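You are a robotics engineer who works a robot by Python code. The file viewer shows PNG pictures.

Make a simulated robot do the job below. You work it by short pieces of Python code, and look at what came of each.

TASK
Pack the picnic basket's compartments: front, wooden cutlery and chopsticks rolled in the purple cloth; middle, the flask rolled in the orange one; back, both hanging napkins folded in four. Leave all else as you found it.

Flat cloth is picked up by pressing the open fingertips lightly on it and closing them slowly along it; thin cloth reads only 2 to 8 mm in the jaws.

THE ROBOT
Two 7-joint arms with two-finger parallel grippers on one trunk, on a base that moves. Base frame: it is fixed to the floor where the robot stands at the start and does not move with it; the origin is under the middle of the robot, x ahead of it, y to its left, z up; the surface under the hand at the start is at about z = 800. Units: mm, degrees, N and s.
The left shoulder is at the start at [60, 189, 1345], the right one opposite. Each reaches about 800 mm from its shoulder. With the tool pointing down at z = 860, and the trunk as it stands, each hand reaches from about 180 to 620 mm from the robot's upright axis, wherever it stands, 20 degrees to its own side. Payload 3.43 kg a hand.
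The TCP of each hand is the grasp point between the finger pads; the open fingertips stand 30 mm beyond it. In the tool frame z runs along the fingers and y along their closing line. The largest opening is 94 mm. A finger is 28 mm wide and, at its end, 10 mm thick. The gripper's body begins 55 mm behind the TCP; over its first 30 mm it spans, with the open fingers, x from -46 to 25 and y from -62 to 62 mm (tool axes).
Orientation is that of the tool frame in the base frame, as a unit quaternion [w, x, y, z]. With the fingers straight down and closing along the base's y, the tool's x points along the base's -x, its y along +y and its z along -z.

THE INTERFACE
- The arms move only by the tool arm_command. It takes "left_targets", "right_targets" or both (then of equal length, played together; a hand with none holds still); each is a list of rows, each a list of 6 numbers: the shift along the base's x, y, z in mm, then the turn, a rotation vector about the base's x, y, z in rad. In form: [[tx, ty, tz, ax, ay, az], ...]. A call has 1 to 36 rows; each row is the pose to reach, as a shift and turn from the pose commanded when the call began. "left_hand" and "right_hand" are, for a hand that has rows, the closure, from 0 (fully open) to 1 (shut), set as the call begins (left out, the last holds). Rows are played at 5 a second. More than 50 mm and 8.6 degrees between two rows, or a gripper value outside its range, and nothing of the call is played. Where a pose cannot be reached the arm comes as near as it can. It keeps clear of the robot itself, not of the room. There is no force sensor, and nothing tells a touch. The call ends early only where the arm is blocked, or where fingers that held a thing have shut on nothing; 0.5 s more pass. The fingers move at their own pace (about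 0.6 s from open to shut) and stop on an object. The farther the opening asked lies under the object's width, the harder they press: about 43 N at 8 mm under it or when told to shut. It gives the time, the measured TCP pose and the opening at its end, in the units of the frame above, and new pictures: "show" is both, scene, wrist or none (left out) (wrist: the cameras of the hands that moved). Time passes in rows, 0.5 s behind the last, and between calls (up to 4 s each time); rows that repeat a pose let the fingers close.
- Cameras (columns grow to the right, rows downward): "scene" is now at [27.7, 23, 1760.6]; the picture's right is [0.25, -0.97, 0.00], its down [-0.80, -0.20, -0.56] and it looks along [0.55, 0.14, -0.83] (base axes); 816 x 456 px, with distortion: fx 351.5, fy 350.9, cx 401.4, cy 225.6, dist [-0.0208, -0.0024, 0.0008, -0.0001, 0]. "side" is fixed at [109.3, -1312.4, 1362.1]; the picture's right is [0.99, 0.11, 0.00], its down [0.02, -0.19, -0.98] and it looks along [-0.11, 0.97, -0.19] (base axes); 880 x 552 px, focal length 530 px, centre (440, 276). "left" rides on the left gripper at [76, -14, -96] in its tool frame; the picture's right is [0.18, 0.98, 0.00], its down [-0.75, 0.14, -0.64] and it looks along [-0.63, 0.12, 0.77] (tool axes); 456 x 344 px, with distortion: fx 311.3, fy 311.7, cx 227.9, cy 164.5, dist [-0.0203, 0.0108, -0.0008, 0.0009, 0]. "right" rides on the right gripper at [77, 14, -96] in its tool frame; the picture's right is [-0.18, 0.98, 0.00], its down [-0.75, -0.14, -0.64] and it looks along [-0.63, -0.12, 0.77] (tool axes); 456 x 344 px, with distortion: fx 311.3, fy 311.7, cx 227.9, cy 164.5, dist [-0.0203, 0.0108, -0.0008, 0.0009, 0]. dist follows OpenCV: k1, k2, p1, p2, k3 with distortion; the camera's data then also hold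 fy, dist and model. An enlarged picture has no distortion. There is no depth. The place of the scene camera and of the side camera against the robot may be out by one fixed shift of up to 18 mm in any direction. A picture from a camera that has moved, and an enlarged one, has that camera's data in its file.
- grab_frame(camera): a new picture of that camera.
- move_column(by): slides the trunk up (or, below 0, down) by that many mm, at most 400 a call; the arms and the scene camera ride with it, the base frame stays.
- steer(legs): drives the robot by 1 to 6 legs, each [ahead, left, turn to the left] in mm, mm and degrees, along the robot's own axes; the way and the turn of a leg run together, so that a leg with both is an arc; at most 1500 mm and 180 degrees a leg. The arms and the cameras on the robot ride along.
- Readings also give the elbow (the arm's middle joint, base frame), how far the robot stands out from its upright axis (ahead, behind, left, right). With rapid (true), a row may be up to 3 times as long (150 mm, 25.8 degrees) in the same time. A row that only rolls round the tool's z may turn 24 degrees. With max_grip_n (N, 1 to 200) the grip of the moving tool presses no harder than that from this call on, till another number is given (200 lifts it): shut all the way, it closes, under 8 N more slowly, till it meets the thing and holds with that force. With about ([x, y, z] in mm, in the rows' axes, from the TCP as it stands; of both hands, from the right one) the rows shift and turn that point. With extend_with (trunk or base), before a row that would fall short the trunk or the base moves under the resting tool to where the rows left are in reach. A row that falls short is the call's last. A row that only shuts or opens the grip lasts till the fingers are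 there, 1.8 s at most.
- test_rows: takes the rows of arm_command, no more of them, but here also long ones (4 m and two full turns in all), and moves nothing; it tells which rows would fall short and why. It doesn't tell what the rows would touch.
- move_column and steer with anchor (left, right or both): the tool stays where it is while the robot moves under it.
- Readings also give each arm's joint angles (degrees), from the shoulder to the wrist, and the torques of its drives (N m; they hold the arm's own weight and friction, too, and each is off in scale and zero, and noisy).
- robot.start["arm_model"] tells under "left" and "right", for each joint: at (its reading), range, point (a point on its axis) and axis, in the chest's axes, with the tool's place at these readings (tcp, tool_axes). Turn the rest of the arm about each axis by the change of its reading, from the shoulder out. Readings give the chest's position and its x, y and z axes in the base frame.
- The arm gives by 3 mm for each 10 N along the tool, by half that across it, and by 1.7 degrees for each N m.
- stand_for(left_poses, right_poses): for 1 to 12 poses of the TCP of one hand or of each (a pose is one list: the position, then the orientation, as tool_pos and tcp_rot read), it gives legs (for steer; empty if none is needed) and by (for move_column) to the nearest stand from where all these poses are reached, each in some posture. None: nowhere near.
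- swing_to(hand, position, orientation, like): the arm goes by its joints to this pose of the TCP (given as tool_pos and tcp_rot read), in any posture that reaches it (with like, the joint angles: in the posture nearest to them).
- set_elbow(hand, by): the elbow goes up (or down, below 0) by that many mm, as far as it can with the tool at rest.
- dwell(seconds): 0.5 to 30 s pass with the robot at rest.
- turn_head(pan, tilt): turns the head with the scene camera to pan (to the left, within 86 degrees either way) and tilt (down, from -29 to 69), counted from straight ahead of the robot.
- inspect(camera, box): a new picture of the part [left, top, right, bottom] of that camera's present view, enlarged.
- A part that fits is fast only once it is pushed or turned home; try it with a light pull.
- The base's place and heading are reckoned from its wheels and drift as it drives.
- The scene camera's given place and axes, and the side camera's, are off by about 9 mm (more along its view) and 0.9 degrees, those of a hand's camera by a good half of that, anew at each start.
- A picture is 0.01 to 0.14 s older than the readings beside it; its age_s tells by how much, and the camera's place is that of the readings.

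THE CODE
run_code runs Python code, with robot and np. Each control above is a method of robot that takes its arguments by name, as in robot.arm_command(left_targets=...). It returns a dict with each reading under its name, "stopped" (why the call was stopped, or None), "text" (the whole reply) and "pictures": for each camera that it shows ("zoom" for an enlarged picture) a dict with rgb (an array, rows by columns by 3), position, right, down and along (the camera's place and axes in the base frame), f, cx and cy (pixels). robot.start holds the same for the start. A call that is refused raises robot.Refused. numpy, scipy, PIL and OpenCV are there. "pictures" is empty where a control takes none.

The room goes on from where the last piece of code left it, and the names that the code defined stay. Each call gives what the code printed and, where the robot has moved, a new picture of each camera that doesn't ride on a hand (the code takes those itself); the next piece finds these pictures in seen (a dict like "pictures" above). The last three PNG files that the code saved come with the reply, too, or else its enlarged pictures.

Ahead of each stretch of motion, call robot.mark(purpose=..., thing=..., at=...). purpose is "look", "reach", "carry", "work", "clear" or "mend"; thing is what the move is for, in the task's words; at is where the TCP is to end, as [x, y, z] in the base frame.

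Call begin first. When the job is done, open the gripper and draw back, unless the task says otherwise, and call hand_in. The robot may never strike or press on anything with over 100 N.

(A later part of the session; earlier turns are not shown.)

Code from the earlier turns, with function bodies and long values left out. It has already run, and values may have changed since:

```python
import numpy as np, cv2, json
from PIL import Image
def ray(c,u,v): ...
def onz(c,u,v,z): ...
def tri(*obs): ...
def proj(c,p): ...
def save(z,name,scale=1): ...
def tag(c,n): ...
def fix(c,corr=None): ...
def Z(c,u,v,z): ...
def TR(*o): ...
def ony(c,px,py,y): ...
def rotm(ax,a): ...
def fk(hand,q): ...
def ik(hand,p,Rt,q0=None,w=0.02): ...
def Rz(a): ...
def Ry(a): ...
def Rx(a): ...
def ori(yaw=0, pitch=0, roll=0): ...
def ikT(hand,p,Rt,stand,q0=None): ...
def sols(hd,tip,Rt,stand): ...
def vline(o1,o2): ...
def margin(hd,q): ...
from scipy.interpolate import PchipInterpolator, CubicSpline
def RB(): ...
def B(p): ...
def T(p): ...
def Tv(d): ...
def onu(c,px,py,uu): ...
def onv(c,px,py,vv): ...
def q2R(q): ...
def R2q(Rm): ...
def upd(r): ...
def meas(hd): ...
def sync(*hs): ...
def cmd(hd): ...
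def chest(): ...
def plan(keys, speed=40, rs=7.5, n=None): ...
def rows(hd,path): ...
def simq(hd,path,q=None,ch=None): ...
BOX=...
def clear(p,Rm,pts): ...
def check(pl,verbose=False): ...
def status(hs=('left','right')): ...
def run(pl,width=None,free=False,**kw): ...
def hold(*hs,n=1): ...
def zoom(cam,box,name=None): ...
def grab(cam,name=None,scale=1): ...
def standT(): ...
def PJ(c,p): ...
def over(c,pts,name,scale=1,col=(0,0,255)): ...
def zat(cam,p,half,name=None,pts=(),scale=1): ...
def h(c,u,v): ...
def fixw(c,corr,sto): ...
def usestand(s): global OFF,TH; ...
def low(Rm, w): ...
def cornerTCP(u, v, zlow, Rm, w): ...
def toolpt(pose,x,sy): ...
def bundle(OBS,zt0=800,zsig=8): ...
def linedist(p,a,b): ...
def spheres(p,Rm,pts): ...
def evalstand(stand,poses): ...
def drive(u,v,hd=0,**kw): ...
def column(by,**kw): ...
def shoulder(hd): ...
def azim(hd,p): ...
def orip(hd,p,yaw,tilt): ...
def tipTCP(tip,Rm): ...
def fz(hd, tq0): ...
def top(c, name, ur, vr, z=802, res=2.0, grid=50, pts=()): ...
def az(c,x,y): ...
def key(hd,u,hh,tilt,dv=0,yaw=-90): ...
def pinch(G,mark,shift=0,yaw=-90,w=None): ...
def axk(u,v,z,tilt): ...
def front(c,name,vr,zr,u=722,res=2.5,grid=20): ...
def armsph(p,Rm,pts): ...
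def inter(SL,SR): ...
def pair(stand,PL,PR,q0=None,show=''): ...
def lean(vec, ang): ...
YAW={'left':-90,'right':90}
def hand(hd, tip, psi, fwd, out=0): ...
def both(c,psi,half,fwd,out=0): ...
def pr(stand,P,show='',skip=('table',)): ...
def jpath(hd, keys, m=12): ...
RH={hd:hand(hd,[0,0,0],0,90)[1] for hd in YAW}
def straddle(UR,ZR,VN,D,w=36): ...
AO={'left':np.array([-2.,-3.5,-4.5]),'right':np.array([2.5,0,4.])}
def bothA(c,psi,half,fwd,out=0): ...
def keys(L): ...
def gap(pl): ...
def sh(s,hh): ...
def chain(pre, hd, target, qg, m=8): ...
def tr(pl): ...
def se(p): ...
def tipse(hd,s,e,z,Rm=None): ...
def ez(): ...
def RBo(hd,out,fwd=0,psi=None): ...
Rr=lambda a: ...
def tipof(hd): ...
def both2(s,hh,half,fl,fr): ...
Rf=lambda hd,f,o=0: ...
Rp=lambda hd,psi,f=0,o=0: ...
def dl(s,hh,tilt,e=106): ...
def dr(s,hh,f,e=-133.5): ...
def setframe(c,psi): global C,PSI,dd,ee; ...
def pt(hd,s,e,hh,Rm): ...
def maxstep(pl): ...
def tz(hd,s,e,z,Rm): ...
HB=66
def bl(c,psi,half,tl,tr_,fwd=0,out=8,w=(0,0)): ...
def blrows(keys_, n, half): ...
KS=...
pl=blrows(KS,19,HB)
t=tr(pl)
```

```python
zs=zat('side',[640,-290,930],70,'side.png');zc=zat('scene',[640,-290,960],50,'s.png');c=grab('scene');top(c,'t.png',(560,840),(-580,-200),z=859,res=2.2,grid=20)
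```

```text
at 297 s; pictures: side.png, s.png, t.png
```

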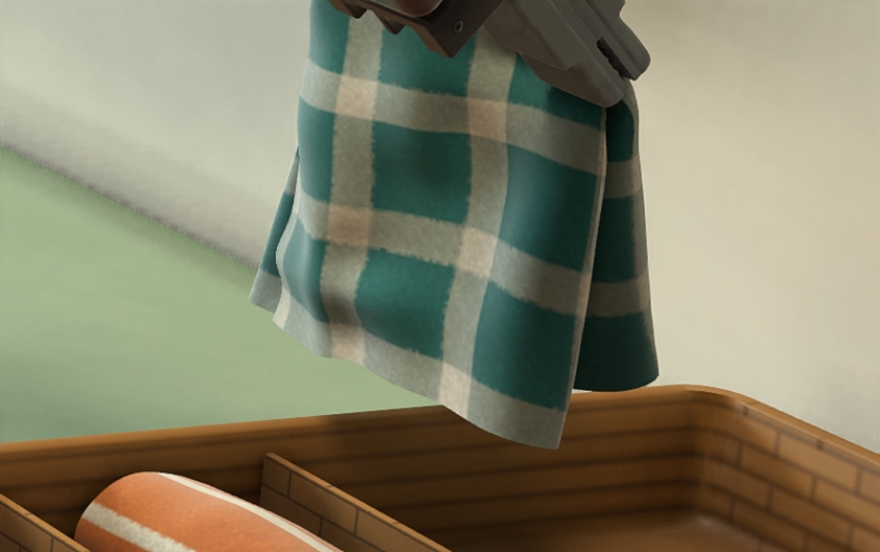

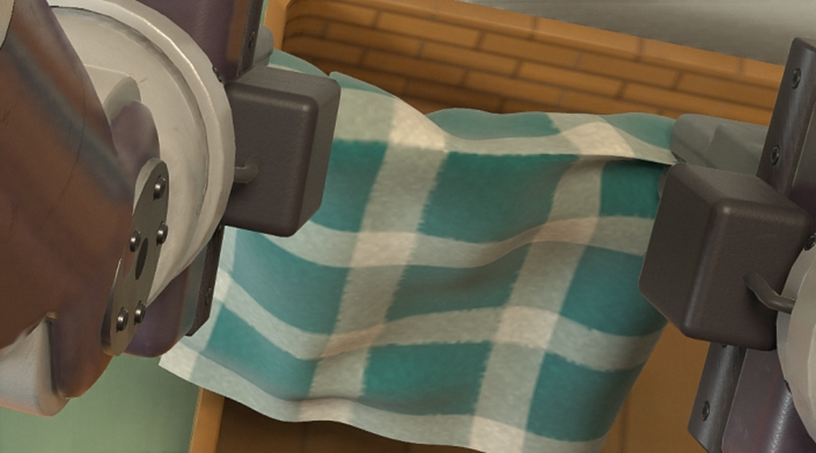

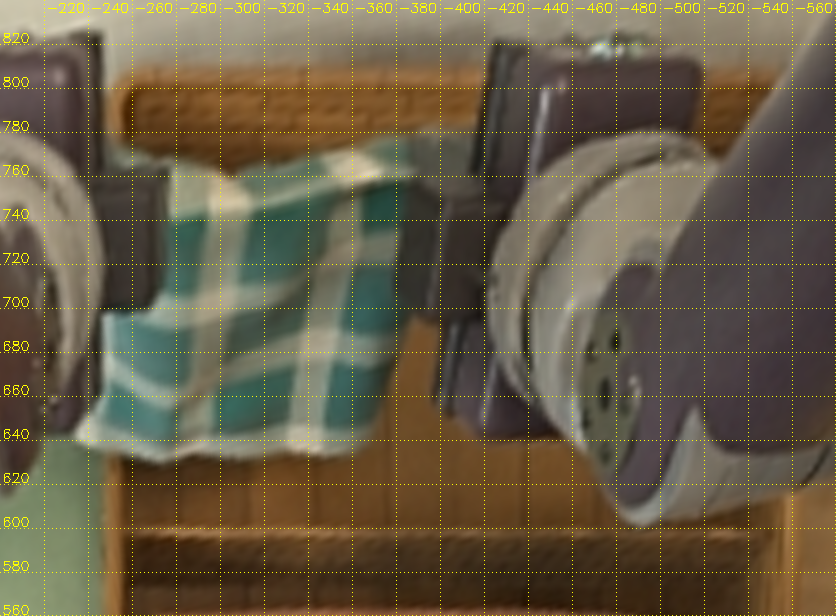

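```python
print('near flap R corner',onu(zs,558,448,618),'L corner',onu(zs,250,301,622),'far flap R',onv(zs,657,380,-362))
VC=-351
KS1=[[630,-290,1028,0,48,48,48,8,.6,1],[705,VC+8,1022,0,51,51,51,8,.6,1],[752,VC,985,0,52,51,52,8,.6,.7],[788,VC,960,0,52,50,52,8,.5,.5]]
KS2=[KS1[-1],[768,VC,945,0,49,47,49,8,.35,.3],[742,VC,921,0,43,42,43,8,.1,.1],[704,VC,885,0,32,32,32,8,0,0],[666,VC,848,0,19,19,19,8,0,0],[644,VC,826,0,9,9,9,8,0,0]]
p1=blrows(KS1,9,HB);p2=blrows(KS2,14,HB)
pl={hd:p1[hd]+p2[hd] for hd in YAW};check(pl,True);gap(pl);print(maxstep(pl))
```

```text
near flap R corner [ 618.  -373.6  898.3] L corner [ 622.  -218.2  894.7] far flap R [ 667.4 -362.   914.7]
left 23 rows; err 0.1 end q [-30.6  65.9  29.4  45.    0.   30.7 -59.2] max dq [ 1.2  6.5  7.7  7.  19.2  4.8 19.7] {'basket': 31}
    [ 619.1 -233.3 1043.2] [-30.9  10.8  57.   86.2  27.  -24.  -90.7] 0.0
    [ 639.5 -251.1 1041.9] [-31.6  16.2  53.9  81.7  29.8 -22.9 -93.2] 0.0
    [ 659.7 -264.9 1039.7] [-31.8  21.5  50.7  77.4  32.2 -21.8 -95.7] 0.0
    [ 679.6 -273.4 1036.7] [-31.4  26.3  47.7  73.6  33.9 -20.6 -98. ] 0.0
    [ 699.1 -278.3 1025.9] [-30.7  31.7  45.5  69.1  34.2 -19.9 -99.1] 0.0
    [ 718.3 -281.4 1006.9] [-29.9  38.2  43.5  63.8  33.8 -19.5 -99.5] 0.0
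    [ 738.4 -281.9  991.1] [ -28.8   44.5   40.6   58.8   33.9  -17.9 -100.6] 0.0
    [ 755.  -281.6  979.7] [ -27.6   49.4   38.4   54.3   33.   -15.8 -100.3] 0.0
    [ 763.5 -281.5  974.1] [ -27.    51.9   37.1   52.    32.5  -14.6 -100.2] 0.0
    [ 755.3 -281.2  968.3] [-27.   50.5  39.7  51.4  29.9 -13.8 -96.8] 0.0
    [ 742.4 -280.7  958.2] [-26.9  48.5  43.9  49.9  25.4 -11.5 -91.2] 0.0
    [ 730.5 -280.1  947.2] [-26.5  46.6  49.1  46.1  19.8  -7.7 -84.5] 0.0
    [ 719.1 -280.   936.2] [-26.5  45.8  52.4  43.2  18.   -3.8 -81.9] 0.0
    [ 707.7 -280.2  925.3] [-26.8  46.9  49.8  45.9  18.9  -1.5 -82.1] 0.0
    [ 696.6 -280.6  914.6] [-27.2  50.2  42.1  52.9  19.5  -0.3 -82.1] 0.0
    [ 686.3 -281.2  904.3] [-27.7  51.6  40.5  53.2   0.4   3.3 -62.4] 0.1
    [ 676.5 -281.8  894.3] [-28.2  53.1  39.3  52.7   0.1   7.1 -61.6] 0.0
    [ 667.3 -282.6  884.7] [-28.7  54.9  38.   51.8   0.   11.1 -61.1] 0.0
    [ 658.8 -283.3  875.6] [-29.2  56.9  36.4  50.7   0.   15.3 -60.6] 0.0
    [ 651.4 -284.1  867.2] [-29.7  59.3  34.6  49.3   0.   19.8 -60.1] 0.0
    [ 644.8 -285.   859.6] [-30.1  62.1  32.4  47.6   0.   24.6 -59.7] 0.0
    [ 640.1 -285.7  853.8] [-30.5  64.5  30.4  45.9   0.   28.6 -59.3] 0.0
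    [ 638.  -286.1  851.1] [-30.6  65.9  29.4  45.    0.   30.7 -59.2] 0.0
right 23 rows; err 0.0 end q [  2.9  64.1   9.5  86.3  -0.2  11.  -92.9] max dq [3.2 4.8 1.4 5.4 4.4 4.5 3.1] {'basket': 39}
    [ 622.8 -372.5 1051.5] [  1.7  28.1  18.5 124.4 -14.6 -40.4 -80.1] 0.0
    [ 643.2 -390.4 1050.1] [  4.9  30.8  17.2 120.7 -18.9 -39.2 -78.5] 0.0
    [ 663.3 -404.3 1047.9] [  7.   33.7  15.9 116.7 -22.3 -37.9 -76.8] 0.0
    [ 683.3 -412.9 1044.9] [  8.   36.7  14.5 112.6 -24.6 -36.4 -75.1] 0.0
    [ 702.7 -417.3 1034.2] [  7.9  40.6  13.8 108.1 -23.8 -35.4 -75.5] 0.0
    [ 722.  -419.6 1015.3] [  7.   45.4  13.4 102.9 -20.2 -34.4 -77.9] 0.0
    [ 742.1 -419.3  999.6] [  6.   50.   12.3  97.5 -17.5 -32.2 -79.4] 0.0
    [ 758.8 -418.8  988.4] [  5.2  53.7  11.2  92.9 -15.8 -29.6 -80.1] 0.0
    [ 767.2 -418.6  982.9] [  4.9  55.6  10.5  90.5 -15.1 -28.1 -80.4] 0.0
    [ 759.  -418.1  977.2] [  4.4  55.   11.1  91.6 -12.4 -27.6 -82.6] 0.0
    [ 745.9 -417.5  967.2] [  3.8  54.5  11.8  93.   -8.6 -26.5 -85.7] 0.0
    [ 733.7 -416.9  956.2] [  3.2  54.4  12.3  93.9  -5.2 -25.1 -88.4] 0.0
    [ 722.  -416.6  945. ] [  2.9  54.6  12.7  94.5  -3.  -23.3 -90.2] 0.0
    [ 710.4 -416.4  934. ] [  2.7  54.9  12.8  94.9  -1.5 -21.  -91.5] 0.0
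    [ 699.3 -416.2  923.1] [  2.6  55.4  12.8  95.   -0.3 -18.1 -92.5] 0.0
    [ 689.  -416.2  912.8] [  2.6  56.1  12.6  94.8   0.1 -15.  -92.9] 0.0
    [ 679.3 -416.3  902.8] [  2.6  57.   12.2  94.3   0.2 -11.5 -93. ] 0.0
    [ 670.2 -416.4  893.1] [  2.7  58.1  11.8  93.5   0.2  -7.7 -93.2] 0.0
    [ 662.  -416.5  884.1] [  2.8  59.4  11.2  92.4   0.6  -3.6 -93.6] 0.0
    [ 654.8 -416.5  875.7] [  2.8  60.3  11.5  90.4  -2.1   0.8 -91. ] 0.0
    [ 648.4 -416.6  868.1] [  2.9  61.9  10.6  88.7  -0.4   5.3 -92.7] 0.0
    [ 643.9 -416.7  862.3] [  2.9  63.3   9.9  87.2  -0.3   9.1 -92.9] 0.0
    [ 641.8 -416.7  859.6] [  2.9  64.1   9.5  86.3  -0.2  11.  -92.9] 0.0
every row is in reach
gap [74 75 75 75 73 70 68 67 66 66 66 66 65 63 61 59 57 54 52 49 46 44 43]
(np.float64(3.7480282884191745), np.float64(27.273744174785694))
at 297 s; pictures: scene, side
```

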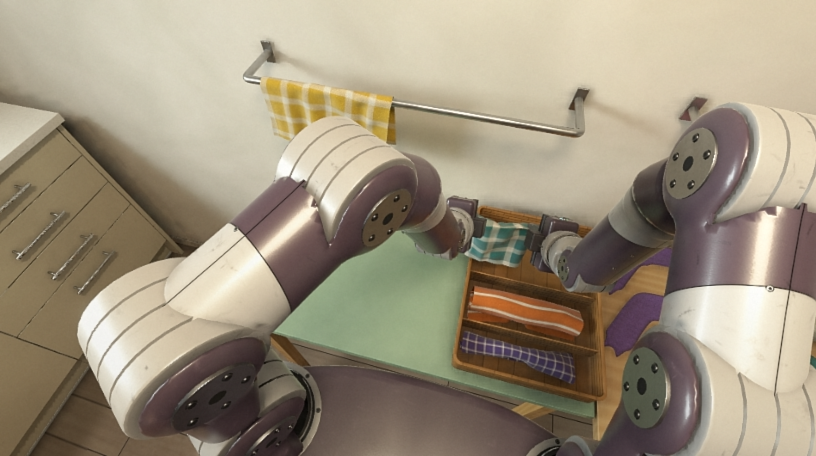

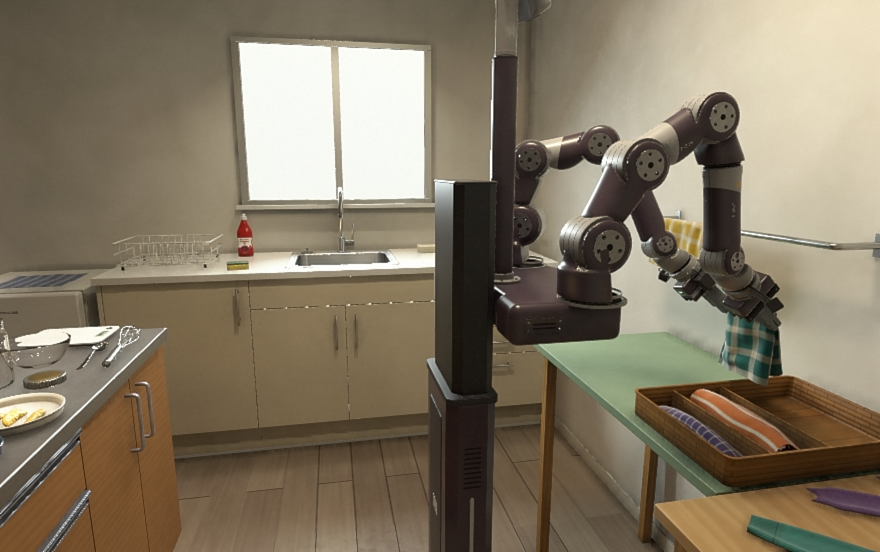

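```python
KS1=[[630,-290,1028,0,48,48,48,8,.6,1],[702,VC+6,1018,0,51,51,51,8,.6,1],[748,VC,972,0,52,51,52,8,.6,.7],[787,VC,957,0,52,50,52,8,.5,.5]]
p1=blrows(KS1,10,HB);t=tr(p1);print(t,maxstep(p1))
if t.startswith('every'):
    robot.mark(purpose='carry',thing='teal napkin into the back compartment',at=B(p1['right'][-1][0]).tolist())
    r=run(p1)
cl3=grab('left','l.png',2);cr3=grab('right','r.png',2);zs=zat('side',[760,-350,880],60,'side.png')
```

```text
every row is in reach (np.float64(1.3641978510646344), np.float64(25.317826966897425))
left at [ 762.4 -282.3  970.6] err [-0.1 -0.8 -0.5] [ 0.1 -0.1 -0.2] w 1.9 q [-27.2, 51.6, 37.6, 52.4, 31.2, -15.3, -98.8] tq [-0.35, -14.36, -7.9, -4.78, -0.07, -0.71, -0.05]
right at [ 766.2 -417.7  979.7] err [-0.1  0.9 -0.2] [-0.1 -0.   0.2] w 1.5 q [4.9, 54.5, 12.6, 90.1, -14.7, -28.9, -80.9] tq [-0.08, -15.71, -9.85, -3.86, -0.03, -0.84, 0.06]
at 300 s; pictures: scene, side, l.png, r.png, side.png
```

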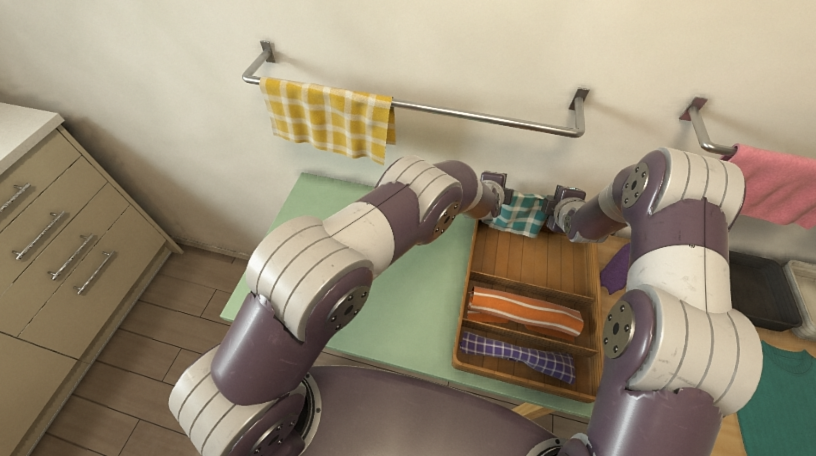

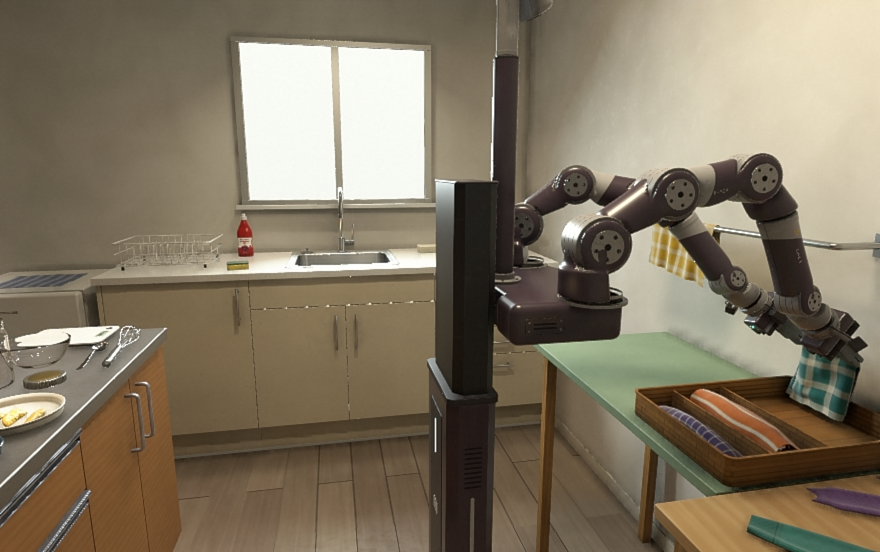

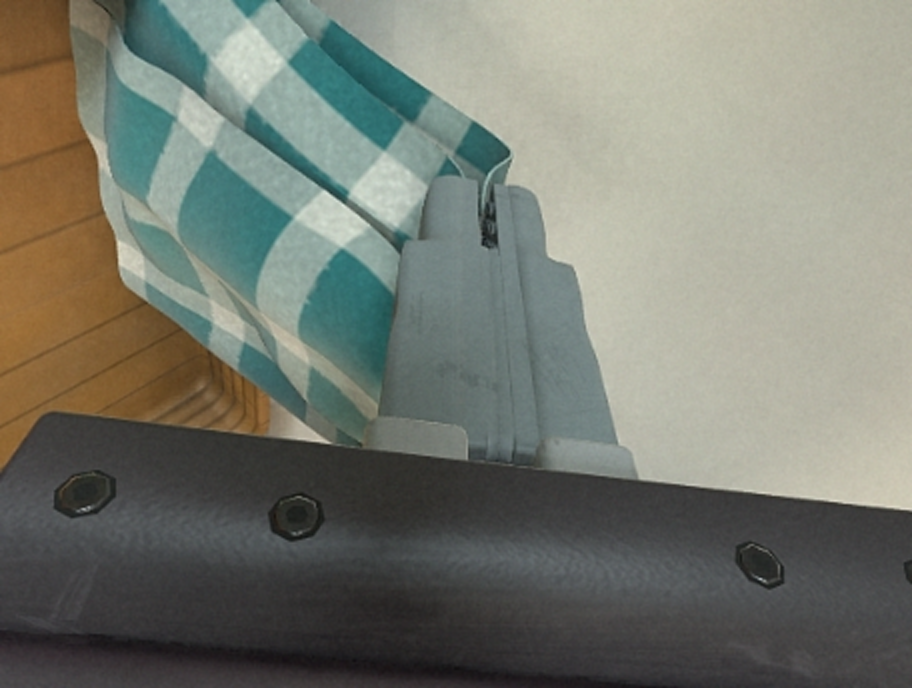

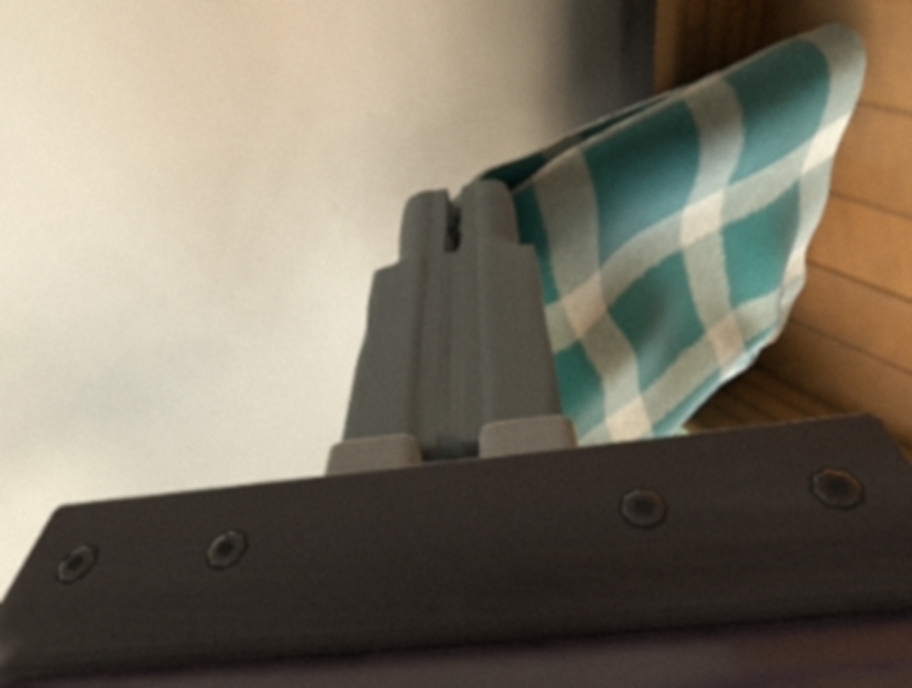

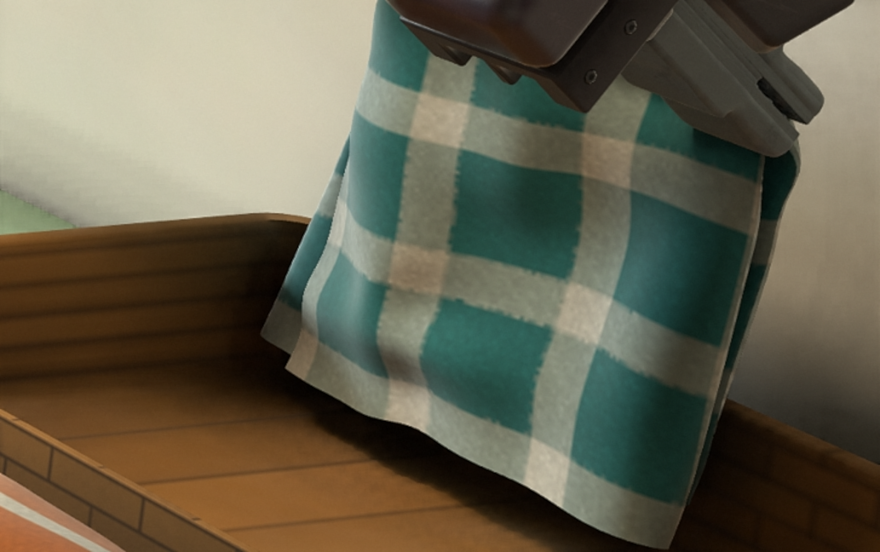

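```python
KS2=[KS1[-1],[768,VC,943,0,49,47,49,8,.3,.3],[742,VC,932,0,44,43,44,8,.05,.1],[713,VC,905,0,35,35,35,8,0,0],[679,VC,870,0,24,24,24,8,0,0],[652,VC,844,0,14,14,14,8,0,0],[641,VC,832,0,9,9,9,8,0,0]]
p2=blrows(KS2,15,HB);check(p2);t=tr(p2);print(maxstep(p2))
if t.startswith('every'):
    robot.mark(purpose='carry',thing='teal napkin into the back compartment',at=B(p2['right'][-1][0]).tolist())
    r=run(p2)
cl3=grab('left','l.png',2);cr3=grab('right','r.png',2);zs=zat('side',[700,-350,840],60,'side.png')
```

```text
left 15 rows; err 0.0 end q [-30.8  61.2  38.4  38.7   0.   32.5 -59. ] max dq [ 0.5  3.5  5.9  2.9 10.   4.1 11.2] {'basket': 37}
right 15 rows; err 0.0 end q [  2.9  62.   10.8  87.5  -0.3  10.6 -92.8] max dq [0.6 1.5 0.7 2.1 3.9 3.9 3.2] {'basket': 45}
every row is in reach
(np.float64(3.896031543555824), np.float64(15.460942043562827))
left at [ 634.6 -286.6  857.2] err [-0.3 -0.5  0.1] [-0.2 -0.1 -0.1] w 1.9 q [-31.0, 62.9, 32.1, 45.9, -0.1, 29.7, -58.8] tq [-0.17, -14.19, -7.38, -3.86, 0.1, -0.18, -0.1]
right at [ 639.1 -416.9  865.6] err [ 0.3 -0.2 -0. ] [ 0.1 -0.1  0.1] w 1.5 q [3.0, 60.8, 13.5, 85.9, 0.3, 10.6, -93.7] tq [0.15, -15.39, -8.92, -3.07, -0.04, -0.06, 0.06]
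at 304 s; pictures: scene, side, l.png, r.png, side.png
```

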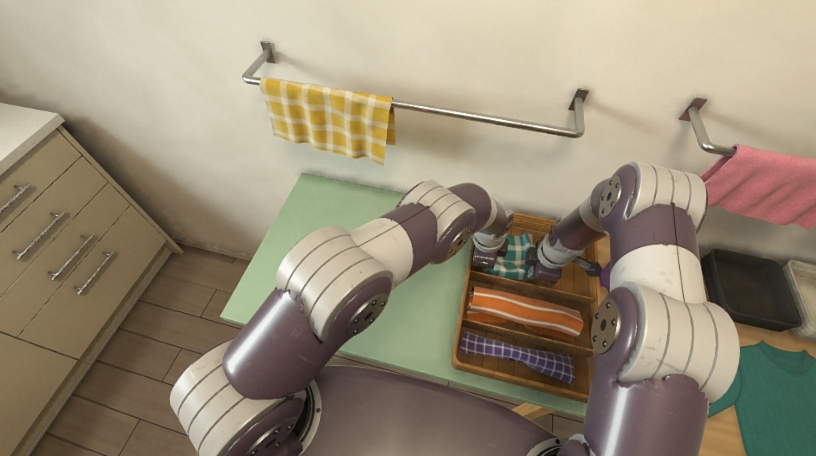

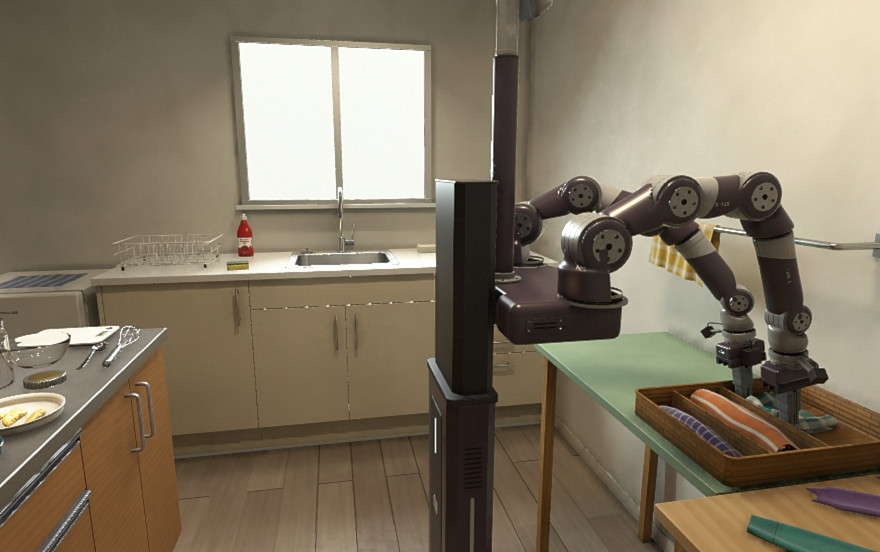

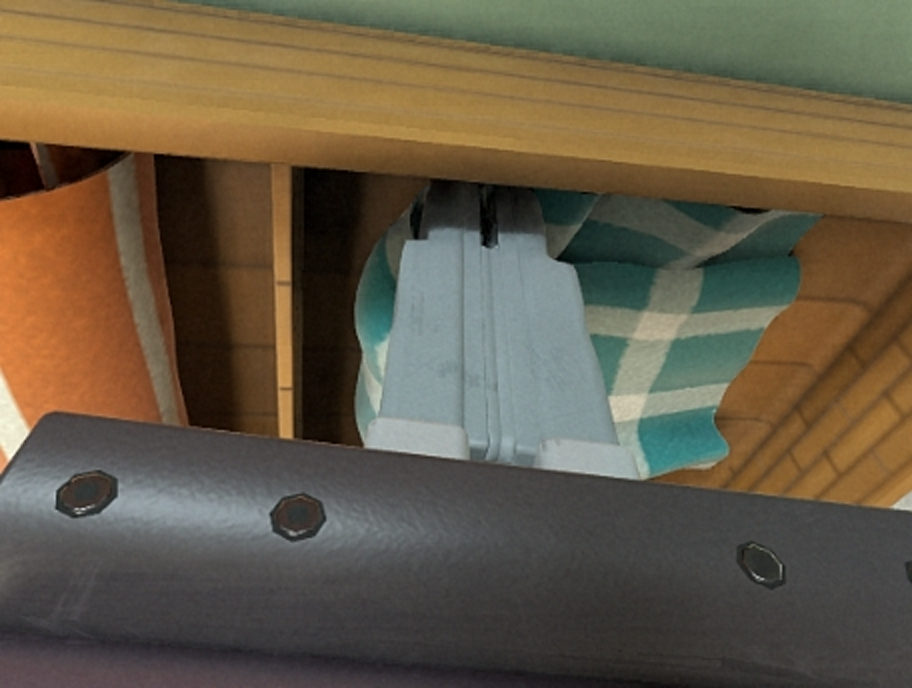

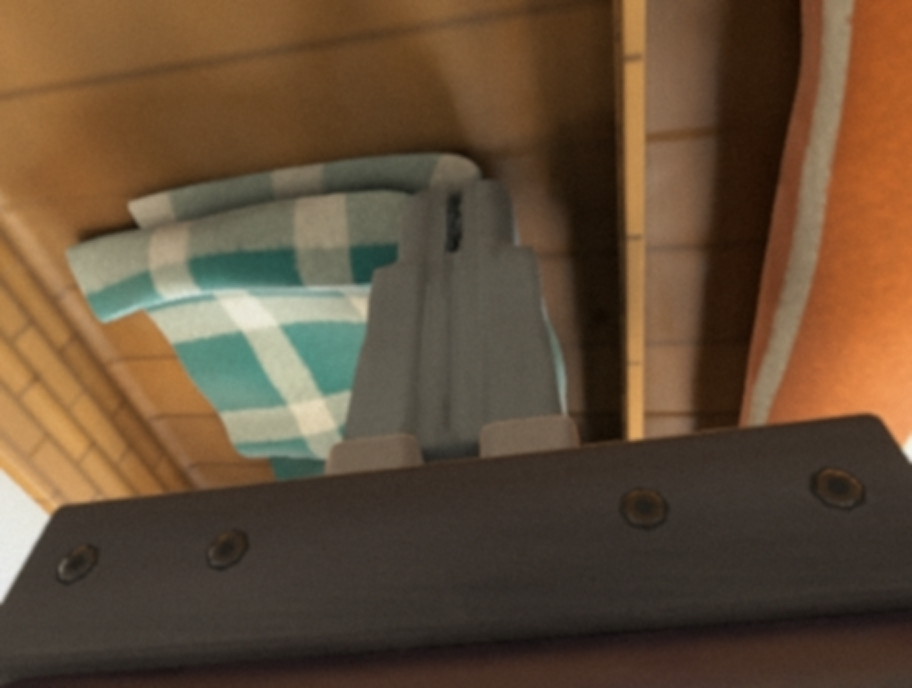

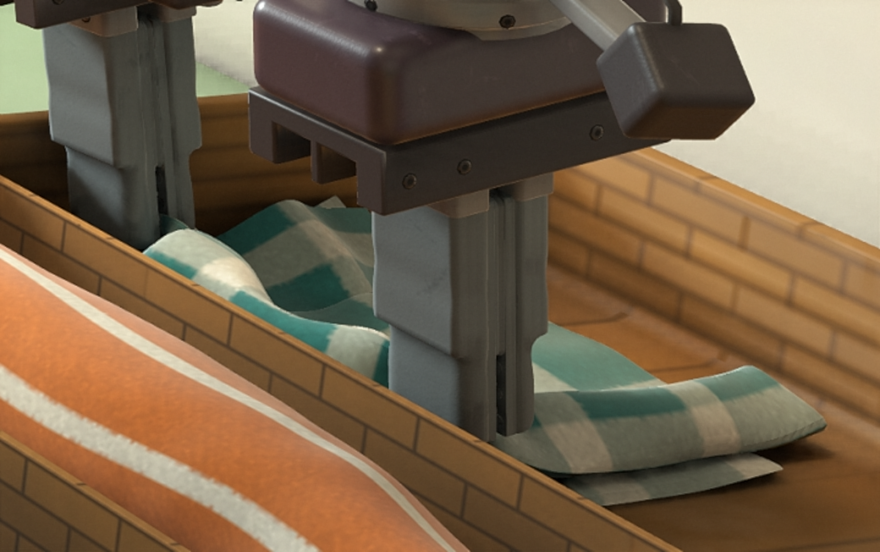

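```python
K=keys([bl([u,VC,z],0,HB,t_,t_) for u,z,t_ in((640,832,9),(636,836,9),(630,843,9),(624,854,10),(618,870,12),(615,895,16),(612,915,20))])
check(K);t=tr(K)
if t.startswith('every'):
    robot.mark(purpose='clear',thing='teal napkin',at=B(K['right'][-1][0]).tolist())
    r=run(K,width={'left':15,'right':15})
cl3=grab('left','l.png',2);cr3=grab('right','r.png',2);zs=zat('side',[700,-350,840],60,'side.png')
```

```text
left 7 rows; err 0.0 end q [-32.5  35.8  45.5  66.8   0.   11.8 -57.3] max dq [0.4 7.5 3.5 5.6 0.1 5.6 0.4] {'basket': 37}
right 7 rows; err 0.0 end q [  3.1  40.9  18.4 107.6   0.5  -7.  -93.8] max dq [0.1 5.2 1.4 6.1 3.  5.5 3.1] {'basket': 45}
every row is in reach
left at [ 599.7 -283.2  938.7] err [-1.6 -0.3  0. ] [ 0.  -0.1  0. ] w 14.8 q [-32.7, 35.6, 45.8, 66.9, -0.3, 11.6, -56.8] tq [-0.06, -11.68, -7.6, -4.03, 0.08, -0.31, -0.11]
right at [ 604.8 -415.9  947.6] err [0.5 0.5 0.4] [-0.1 -0.1  0.1] w 14.8 q [3.1, 40.1, 19.8, 106.7, 1.5, -6.8, -95.0] tq [0.03, -13.04, -8.3, -2.82, 0.13, -0.33, -0.02]
at 305 s; pictures: scene, side, l.png, r.png, side.png
```

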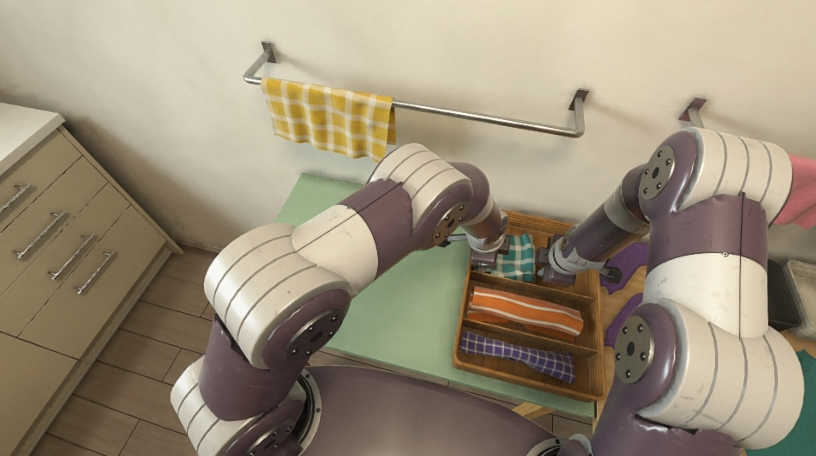

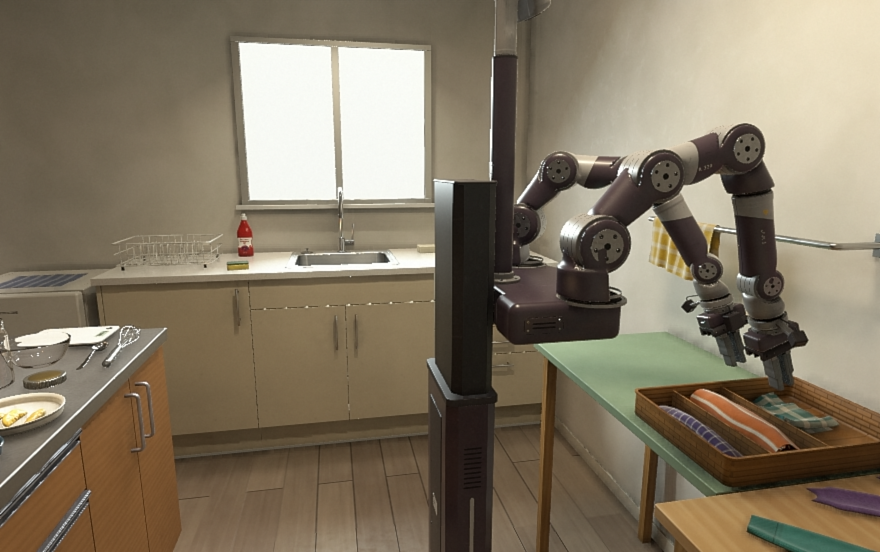

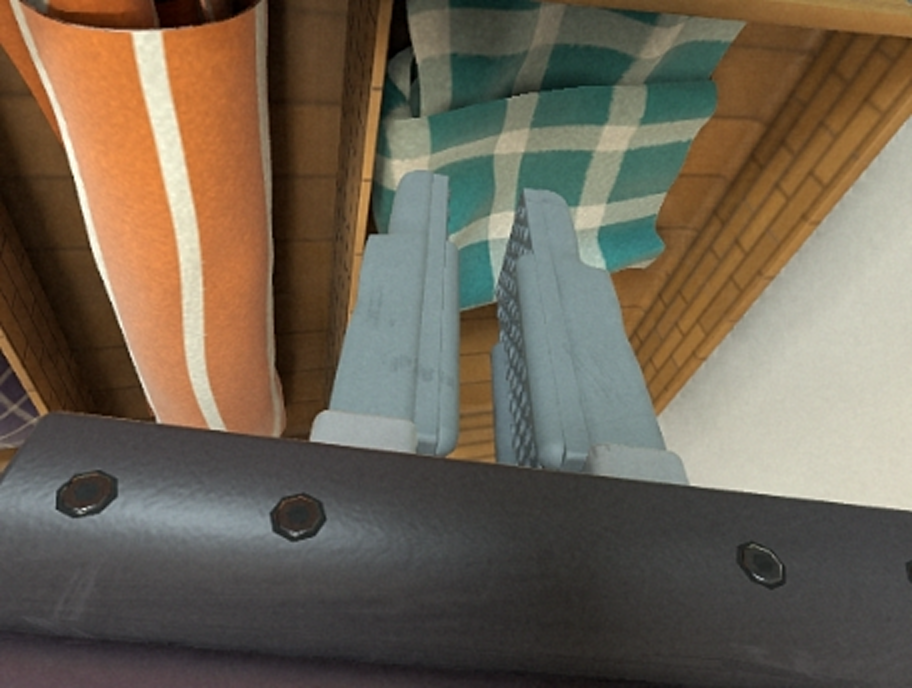

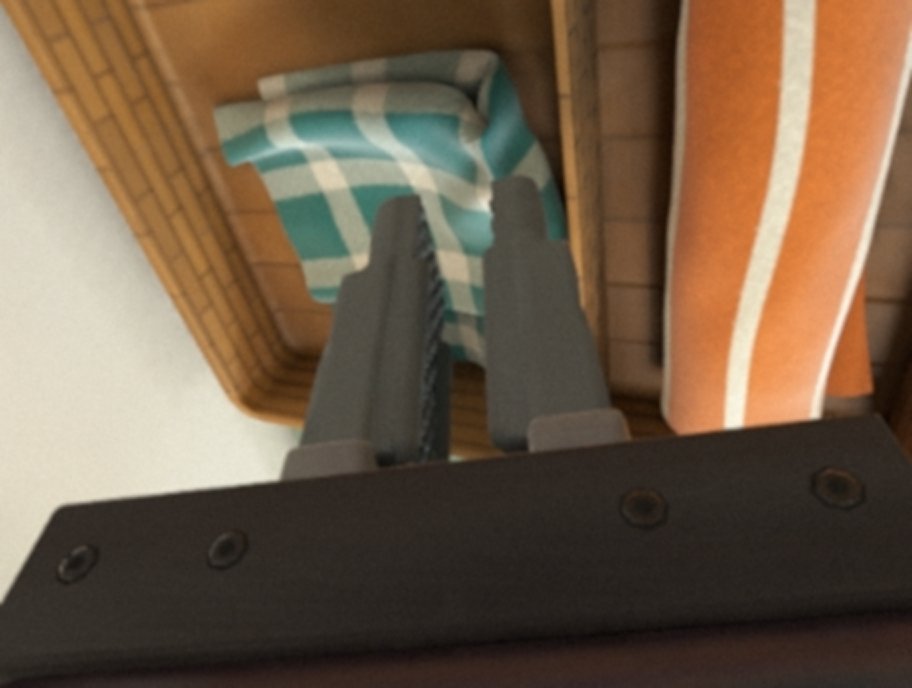

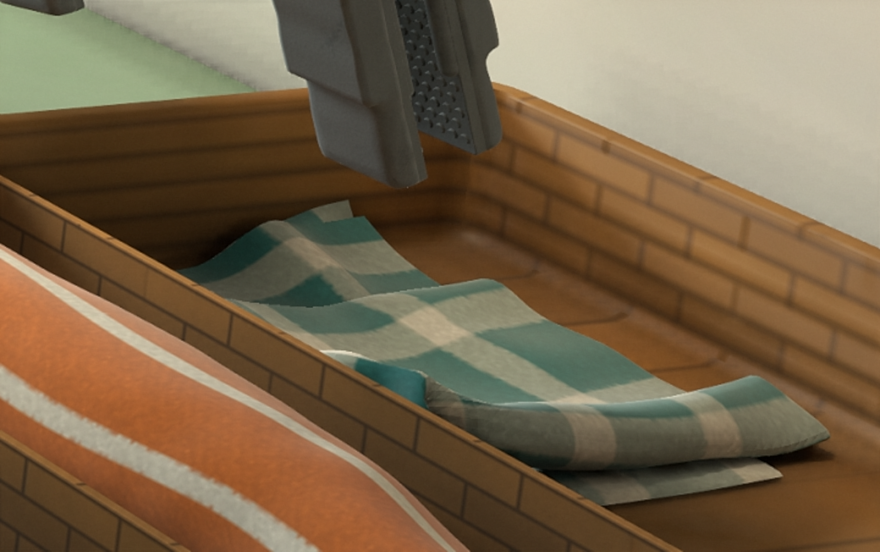

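```python
a=top(cl3,None,(580,810),(-470,-240),z=816,res=2.4,grid=20);b=top(cr3,None,(580,810),(-470,-240),z=826,res=2.4,grid=20)
Image.fromarray(np.hstack([a,b])).save('t.png')
z=zoom('left',[180,0,400,160],'l.png');zc=zat('scene',[690,-350,820],45,'s.png')
```

```text
at 305 s; pictures: t.png, l.png, s.png
```

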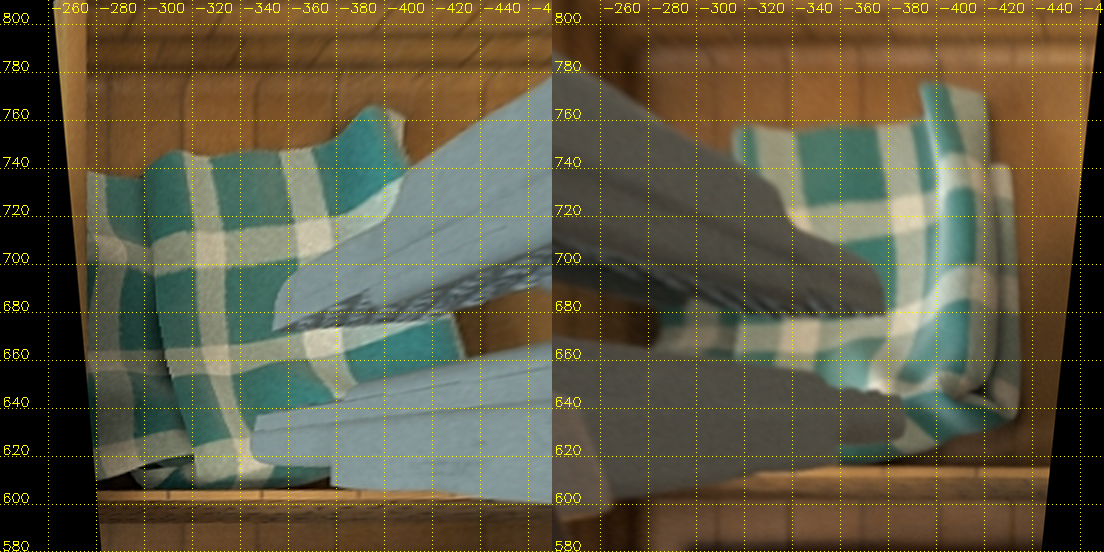

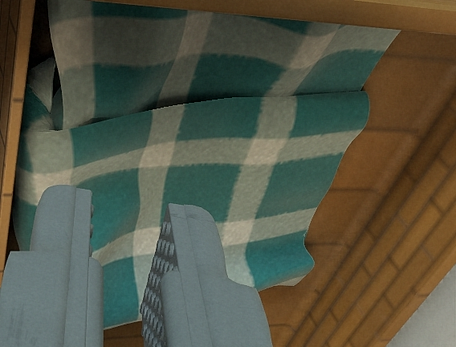

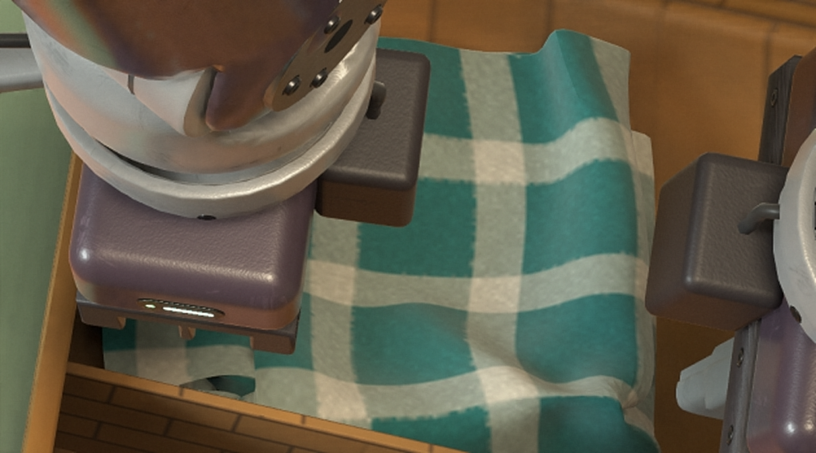

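```python
def ip(hd,tip,tilt,psi=0):
    t=np.array(tip,float);a=azim(hd,t);Rm=Rz(a)@Ry(-tilt)@Rz(-a)@Rp(hd,psi);return (tipTCP(t,Rm),Rm)
print(tipof('left'),tipof('right'))
K={'left':[ip('left',t_,a_) for t_,a_ in(((610,-268,915),22),((608,-232,922),25),((608,-195,928),27),((612,-172,930),28),((615,-165,930),28),((615,-165,930),28),((615,-165,930),28),((615,-165,930),28))],
   'right':[ip('right',t_,a_) for t_,a_ in(((622,-410,916),17),((642,-392,906),11),((665,-370,890),5),((684,-353,868),0),((692,-346,846),0),((692,-346,828),0),((692,-346,818),0),((692,-346,814),0))]}
check(K);gap(K);t=tr(K);print(maxstep(K))
if t.startswith('every'):
    robot.mark(purpose='mend',thing='teal napkin, tucked edge',at=B(K['right'][-1][0]).tolist())
    r=run(K,width={'right':36});print(ez())
cl3=grab('left','l.png',2);cr3=grab('right','r.png',2);zs=zat('side',[700,-350,840],60,'side.png')
```

```text
[ 610.  -288.5  910.5] [ 614.5 -417.   919. ]
left 8 rows; err 0.0 end q [-19.   21.7  53.9  83.8  -0.2  -7.4 -70.5] max dq [4.1 4.8 2.9 7.9 3.  7.9 6.5] {}
right 8 rows; err 0.0 end q [ -5.3  80.6   1.1  60.   -0.1  38.4 -84.8] max dq [ 2.6 10.6  4.6 13.3  4.4 13.7  6.8] {'rail': 54, 'basket': 30}
every row is in reach
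gap [ 69  99 130 137 137 138 139 139]
(np.float64(6.025667986308541), np.float64(37.453618331538436))
left at [ 601.3 -160.4  955.6] err [-0.4 -0.1 -0.9] [-0.3 -0.2 -0.2] w 14.8 q [-19.2, 18.9, 58.4, 81.1, -0.4, -6.7, -70.3] tq [-0.22, -9.38, -6.98, -3.11, 0.04, -0.46, -0.05]
right at [ 692.3 -345.4  844.2] err [0.3 0.6 0.2] [-0.  -0.2  0. ] w 35.7 q [-5.3, 79.0, 2.9, 60.1, 0.0, 37.6, -84.9] tq [0.39, -17.61, -9.78, -4.01, -0.04, -0.07, -0.02]
{'left': -0.9, 'right': 0.2}
at 308 s; pictures: scene, side, l.png, r.png, side.png
```

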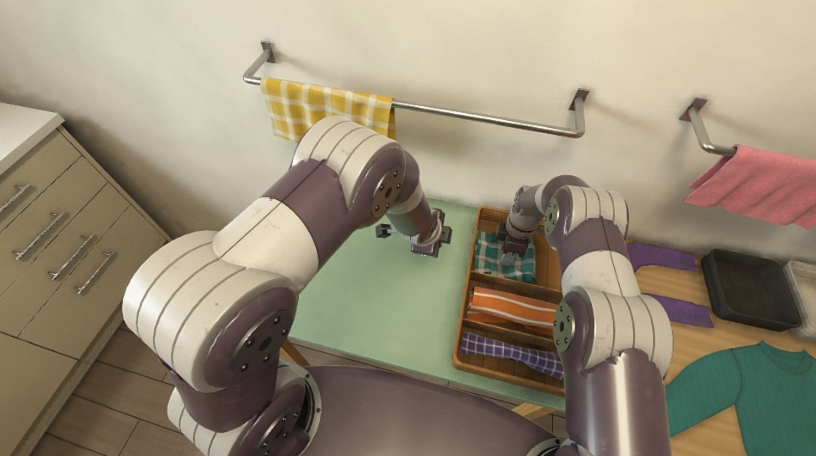

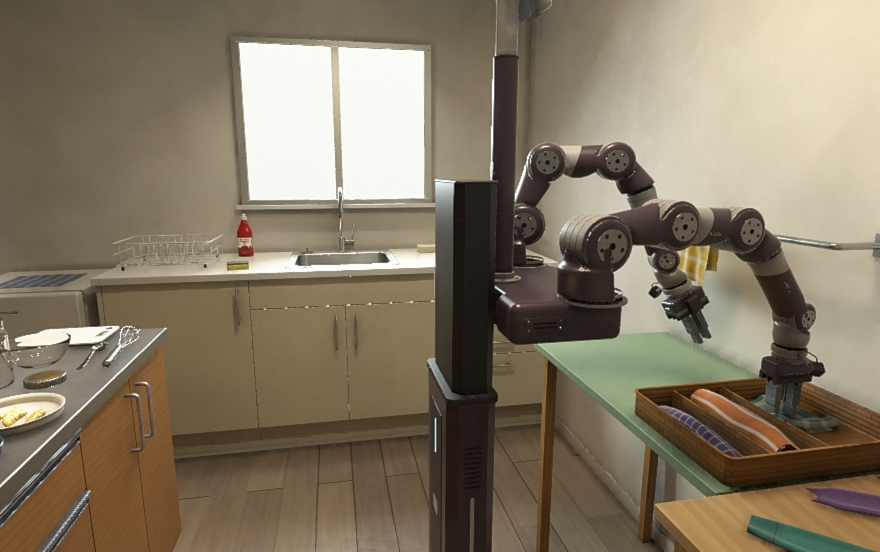

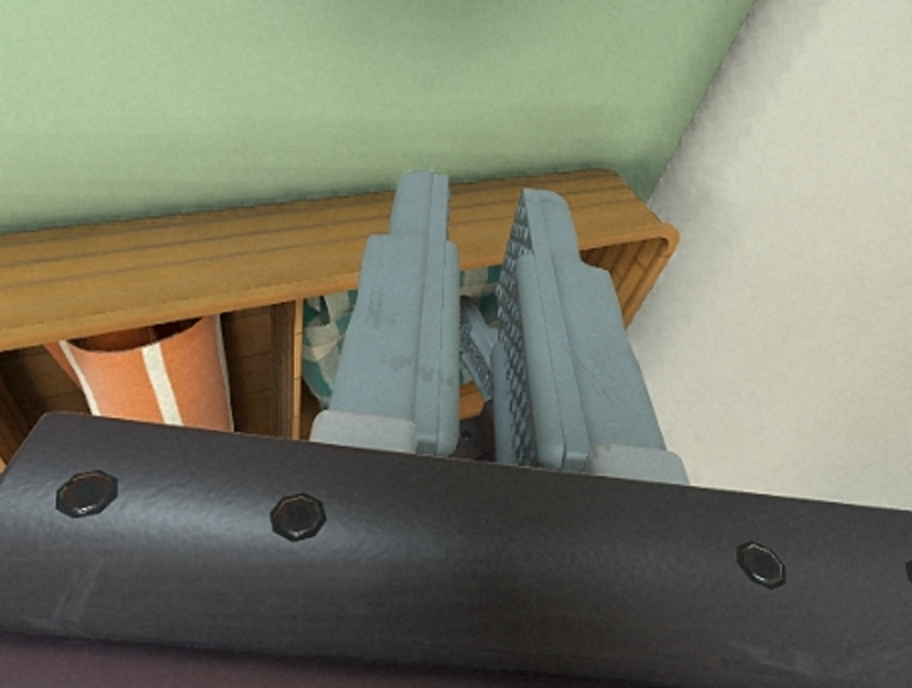

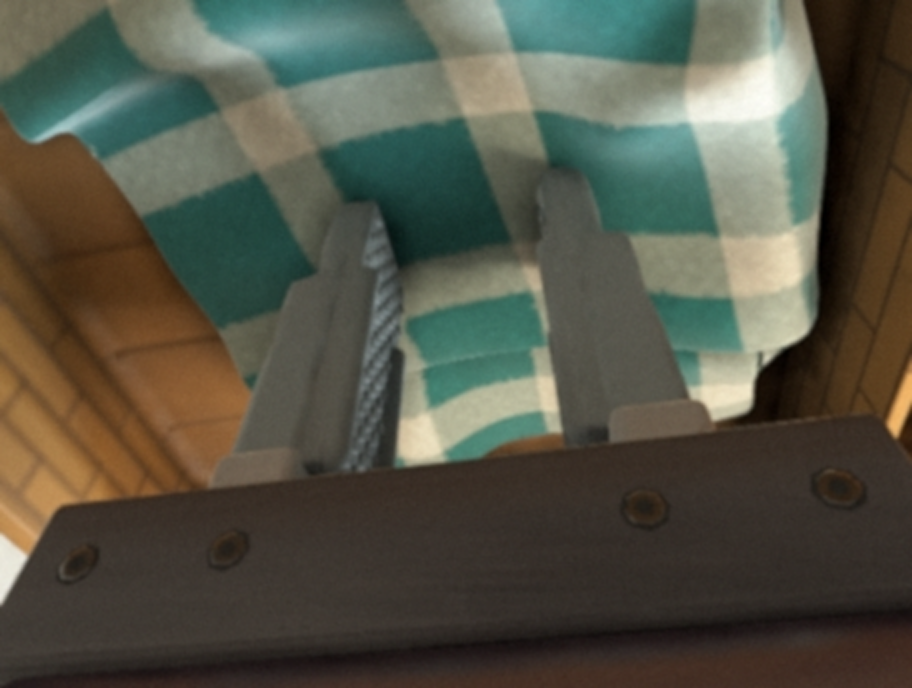

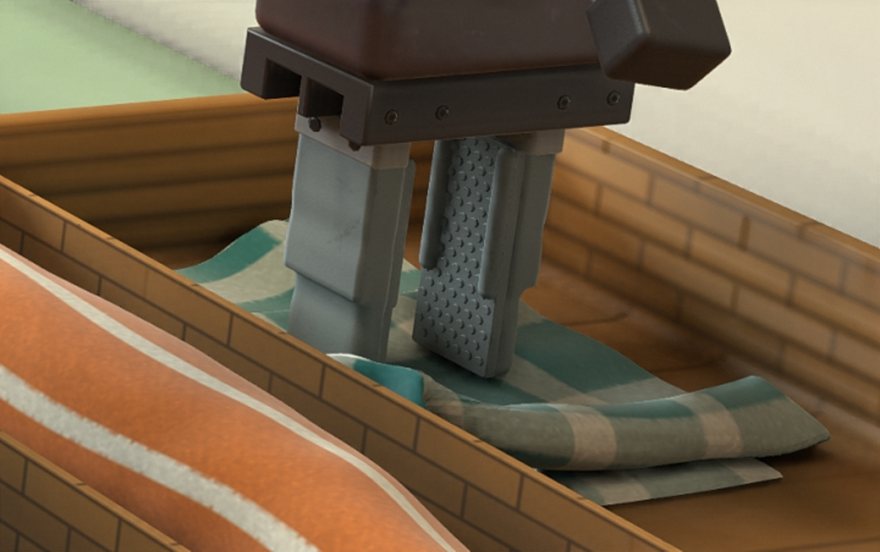

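```python
print(RH,YAW,AO,BOX)
status()
c=grab('scene','a.png',2)
c=grab('right','b.png',2)
c=grab('left','c.png',2)
```

```text
{'left': array([[-0.,  0.,  1.],
       [ 1.,  0.,  0.],
       [-0.,  1., -0.]]), 'right': array([[-0., -0.,  1.],
       [-1.,  0.,  0.],
       [-0., -1., -0.]])} {'left': -90, 'right': 90} {'left': array([-2. , -3.5, -4.5]), 'right': array([2.5, 0. , 4. ])} {'yellow': ((718, -31, 1033), (750, 266, 1212)), 'rail': ((722, -420, 1193), (850, 308, 1212)), 'wall': ((848, -2000.0, 0), (2000.0, 2000.0, 3000.0)), 'basket': ((374, -561, 800), (814, -245, 859)), 'table': ((350, -556, 700), (846, 308, 797))}
left at [ 601.3 -160.4  955.6] err [-0.4 -0.1 -0.9] [-0.3 -0.2 -0.2] w 14.8 q [-19.2, 18.9, 58.4, 81.1, -0.4, -6.7, -70.3] tq [-0.22, -9.38, -6.98, -3.11, 0.04, -0.46, -0.05]
right at [ 692.3 -345.4  844.2] err [0.3 0.6 0.2] [-0.  -0.2  0. ] w 35.7 q [-5.3, 79.0, 2.9, 60.1, 0.0, 37.6, -84.9] tq [0.39, -17.61, -9.78, -4.01, -0.04, -0.07, -0.02]
at 308 s; pictures: a.png, b.png, c.png
```

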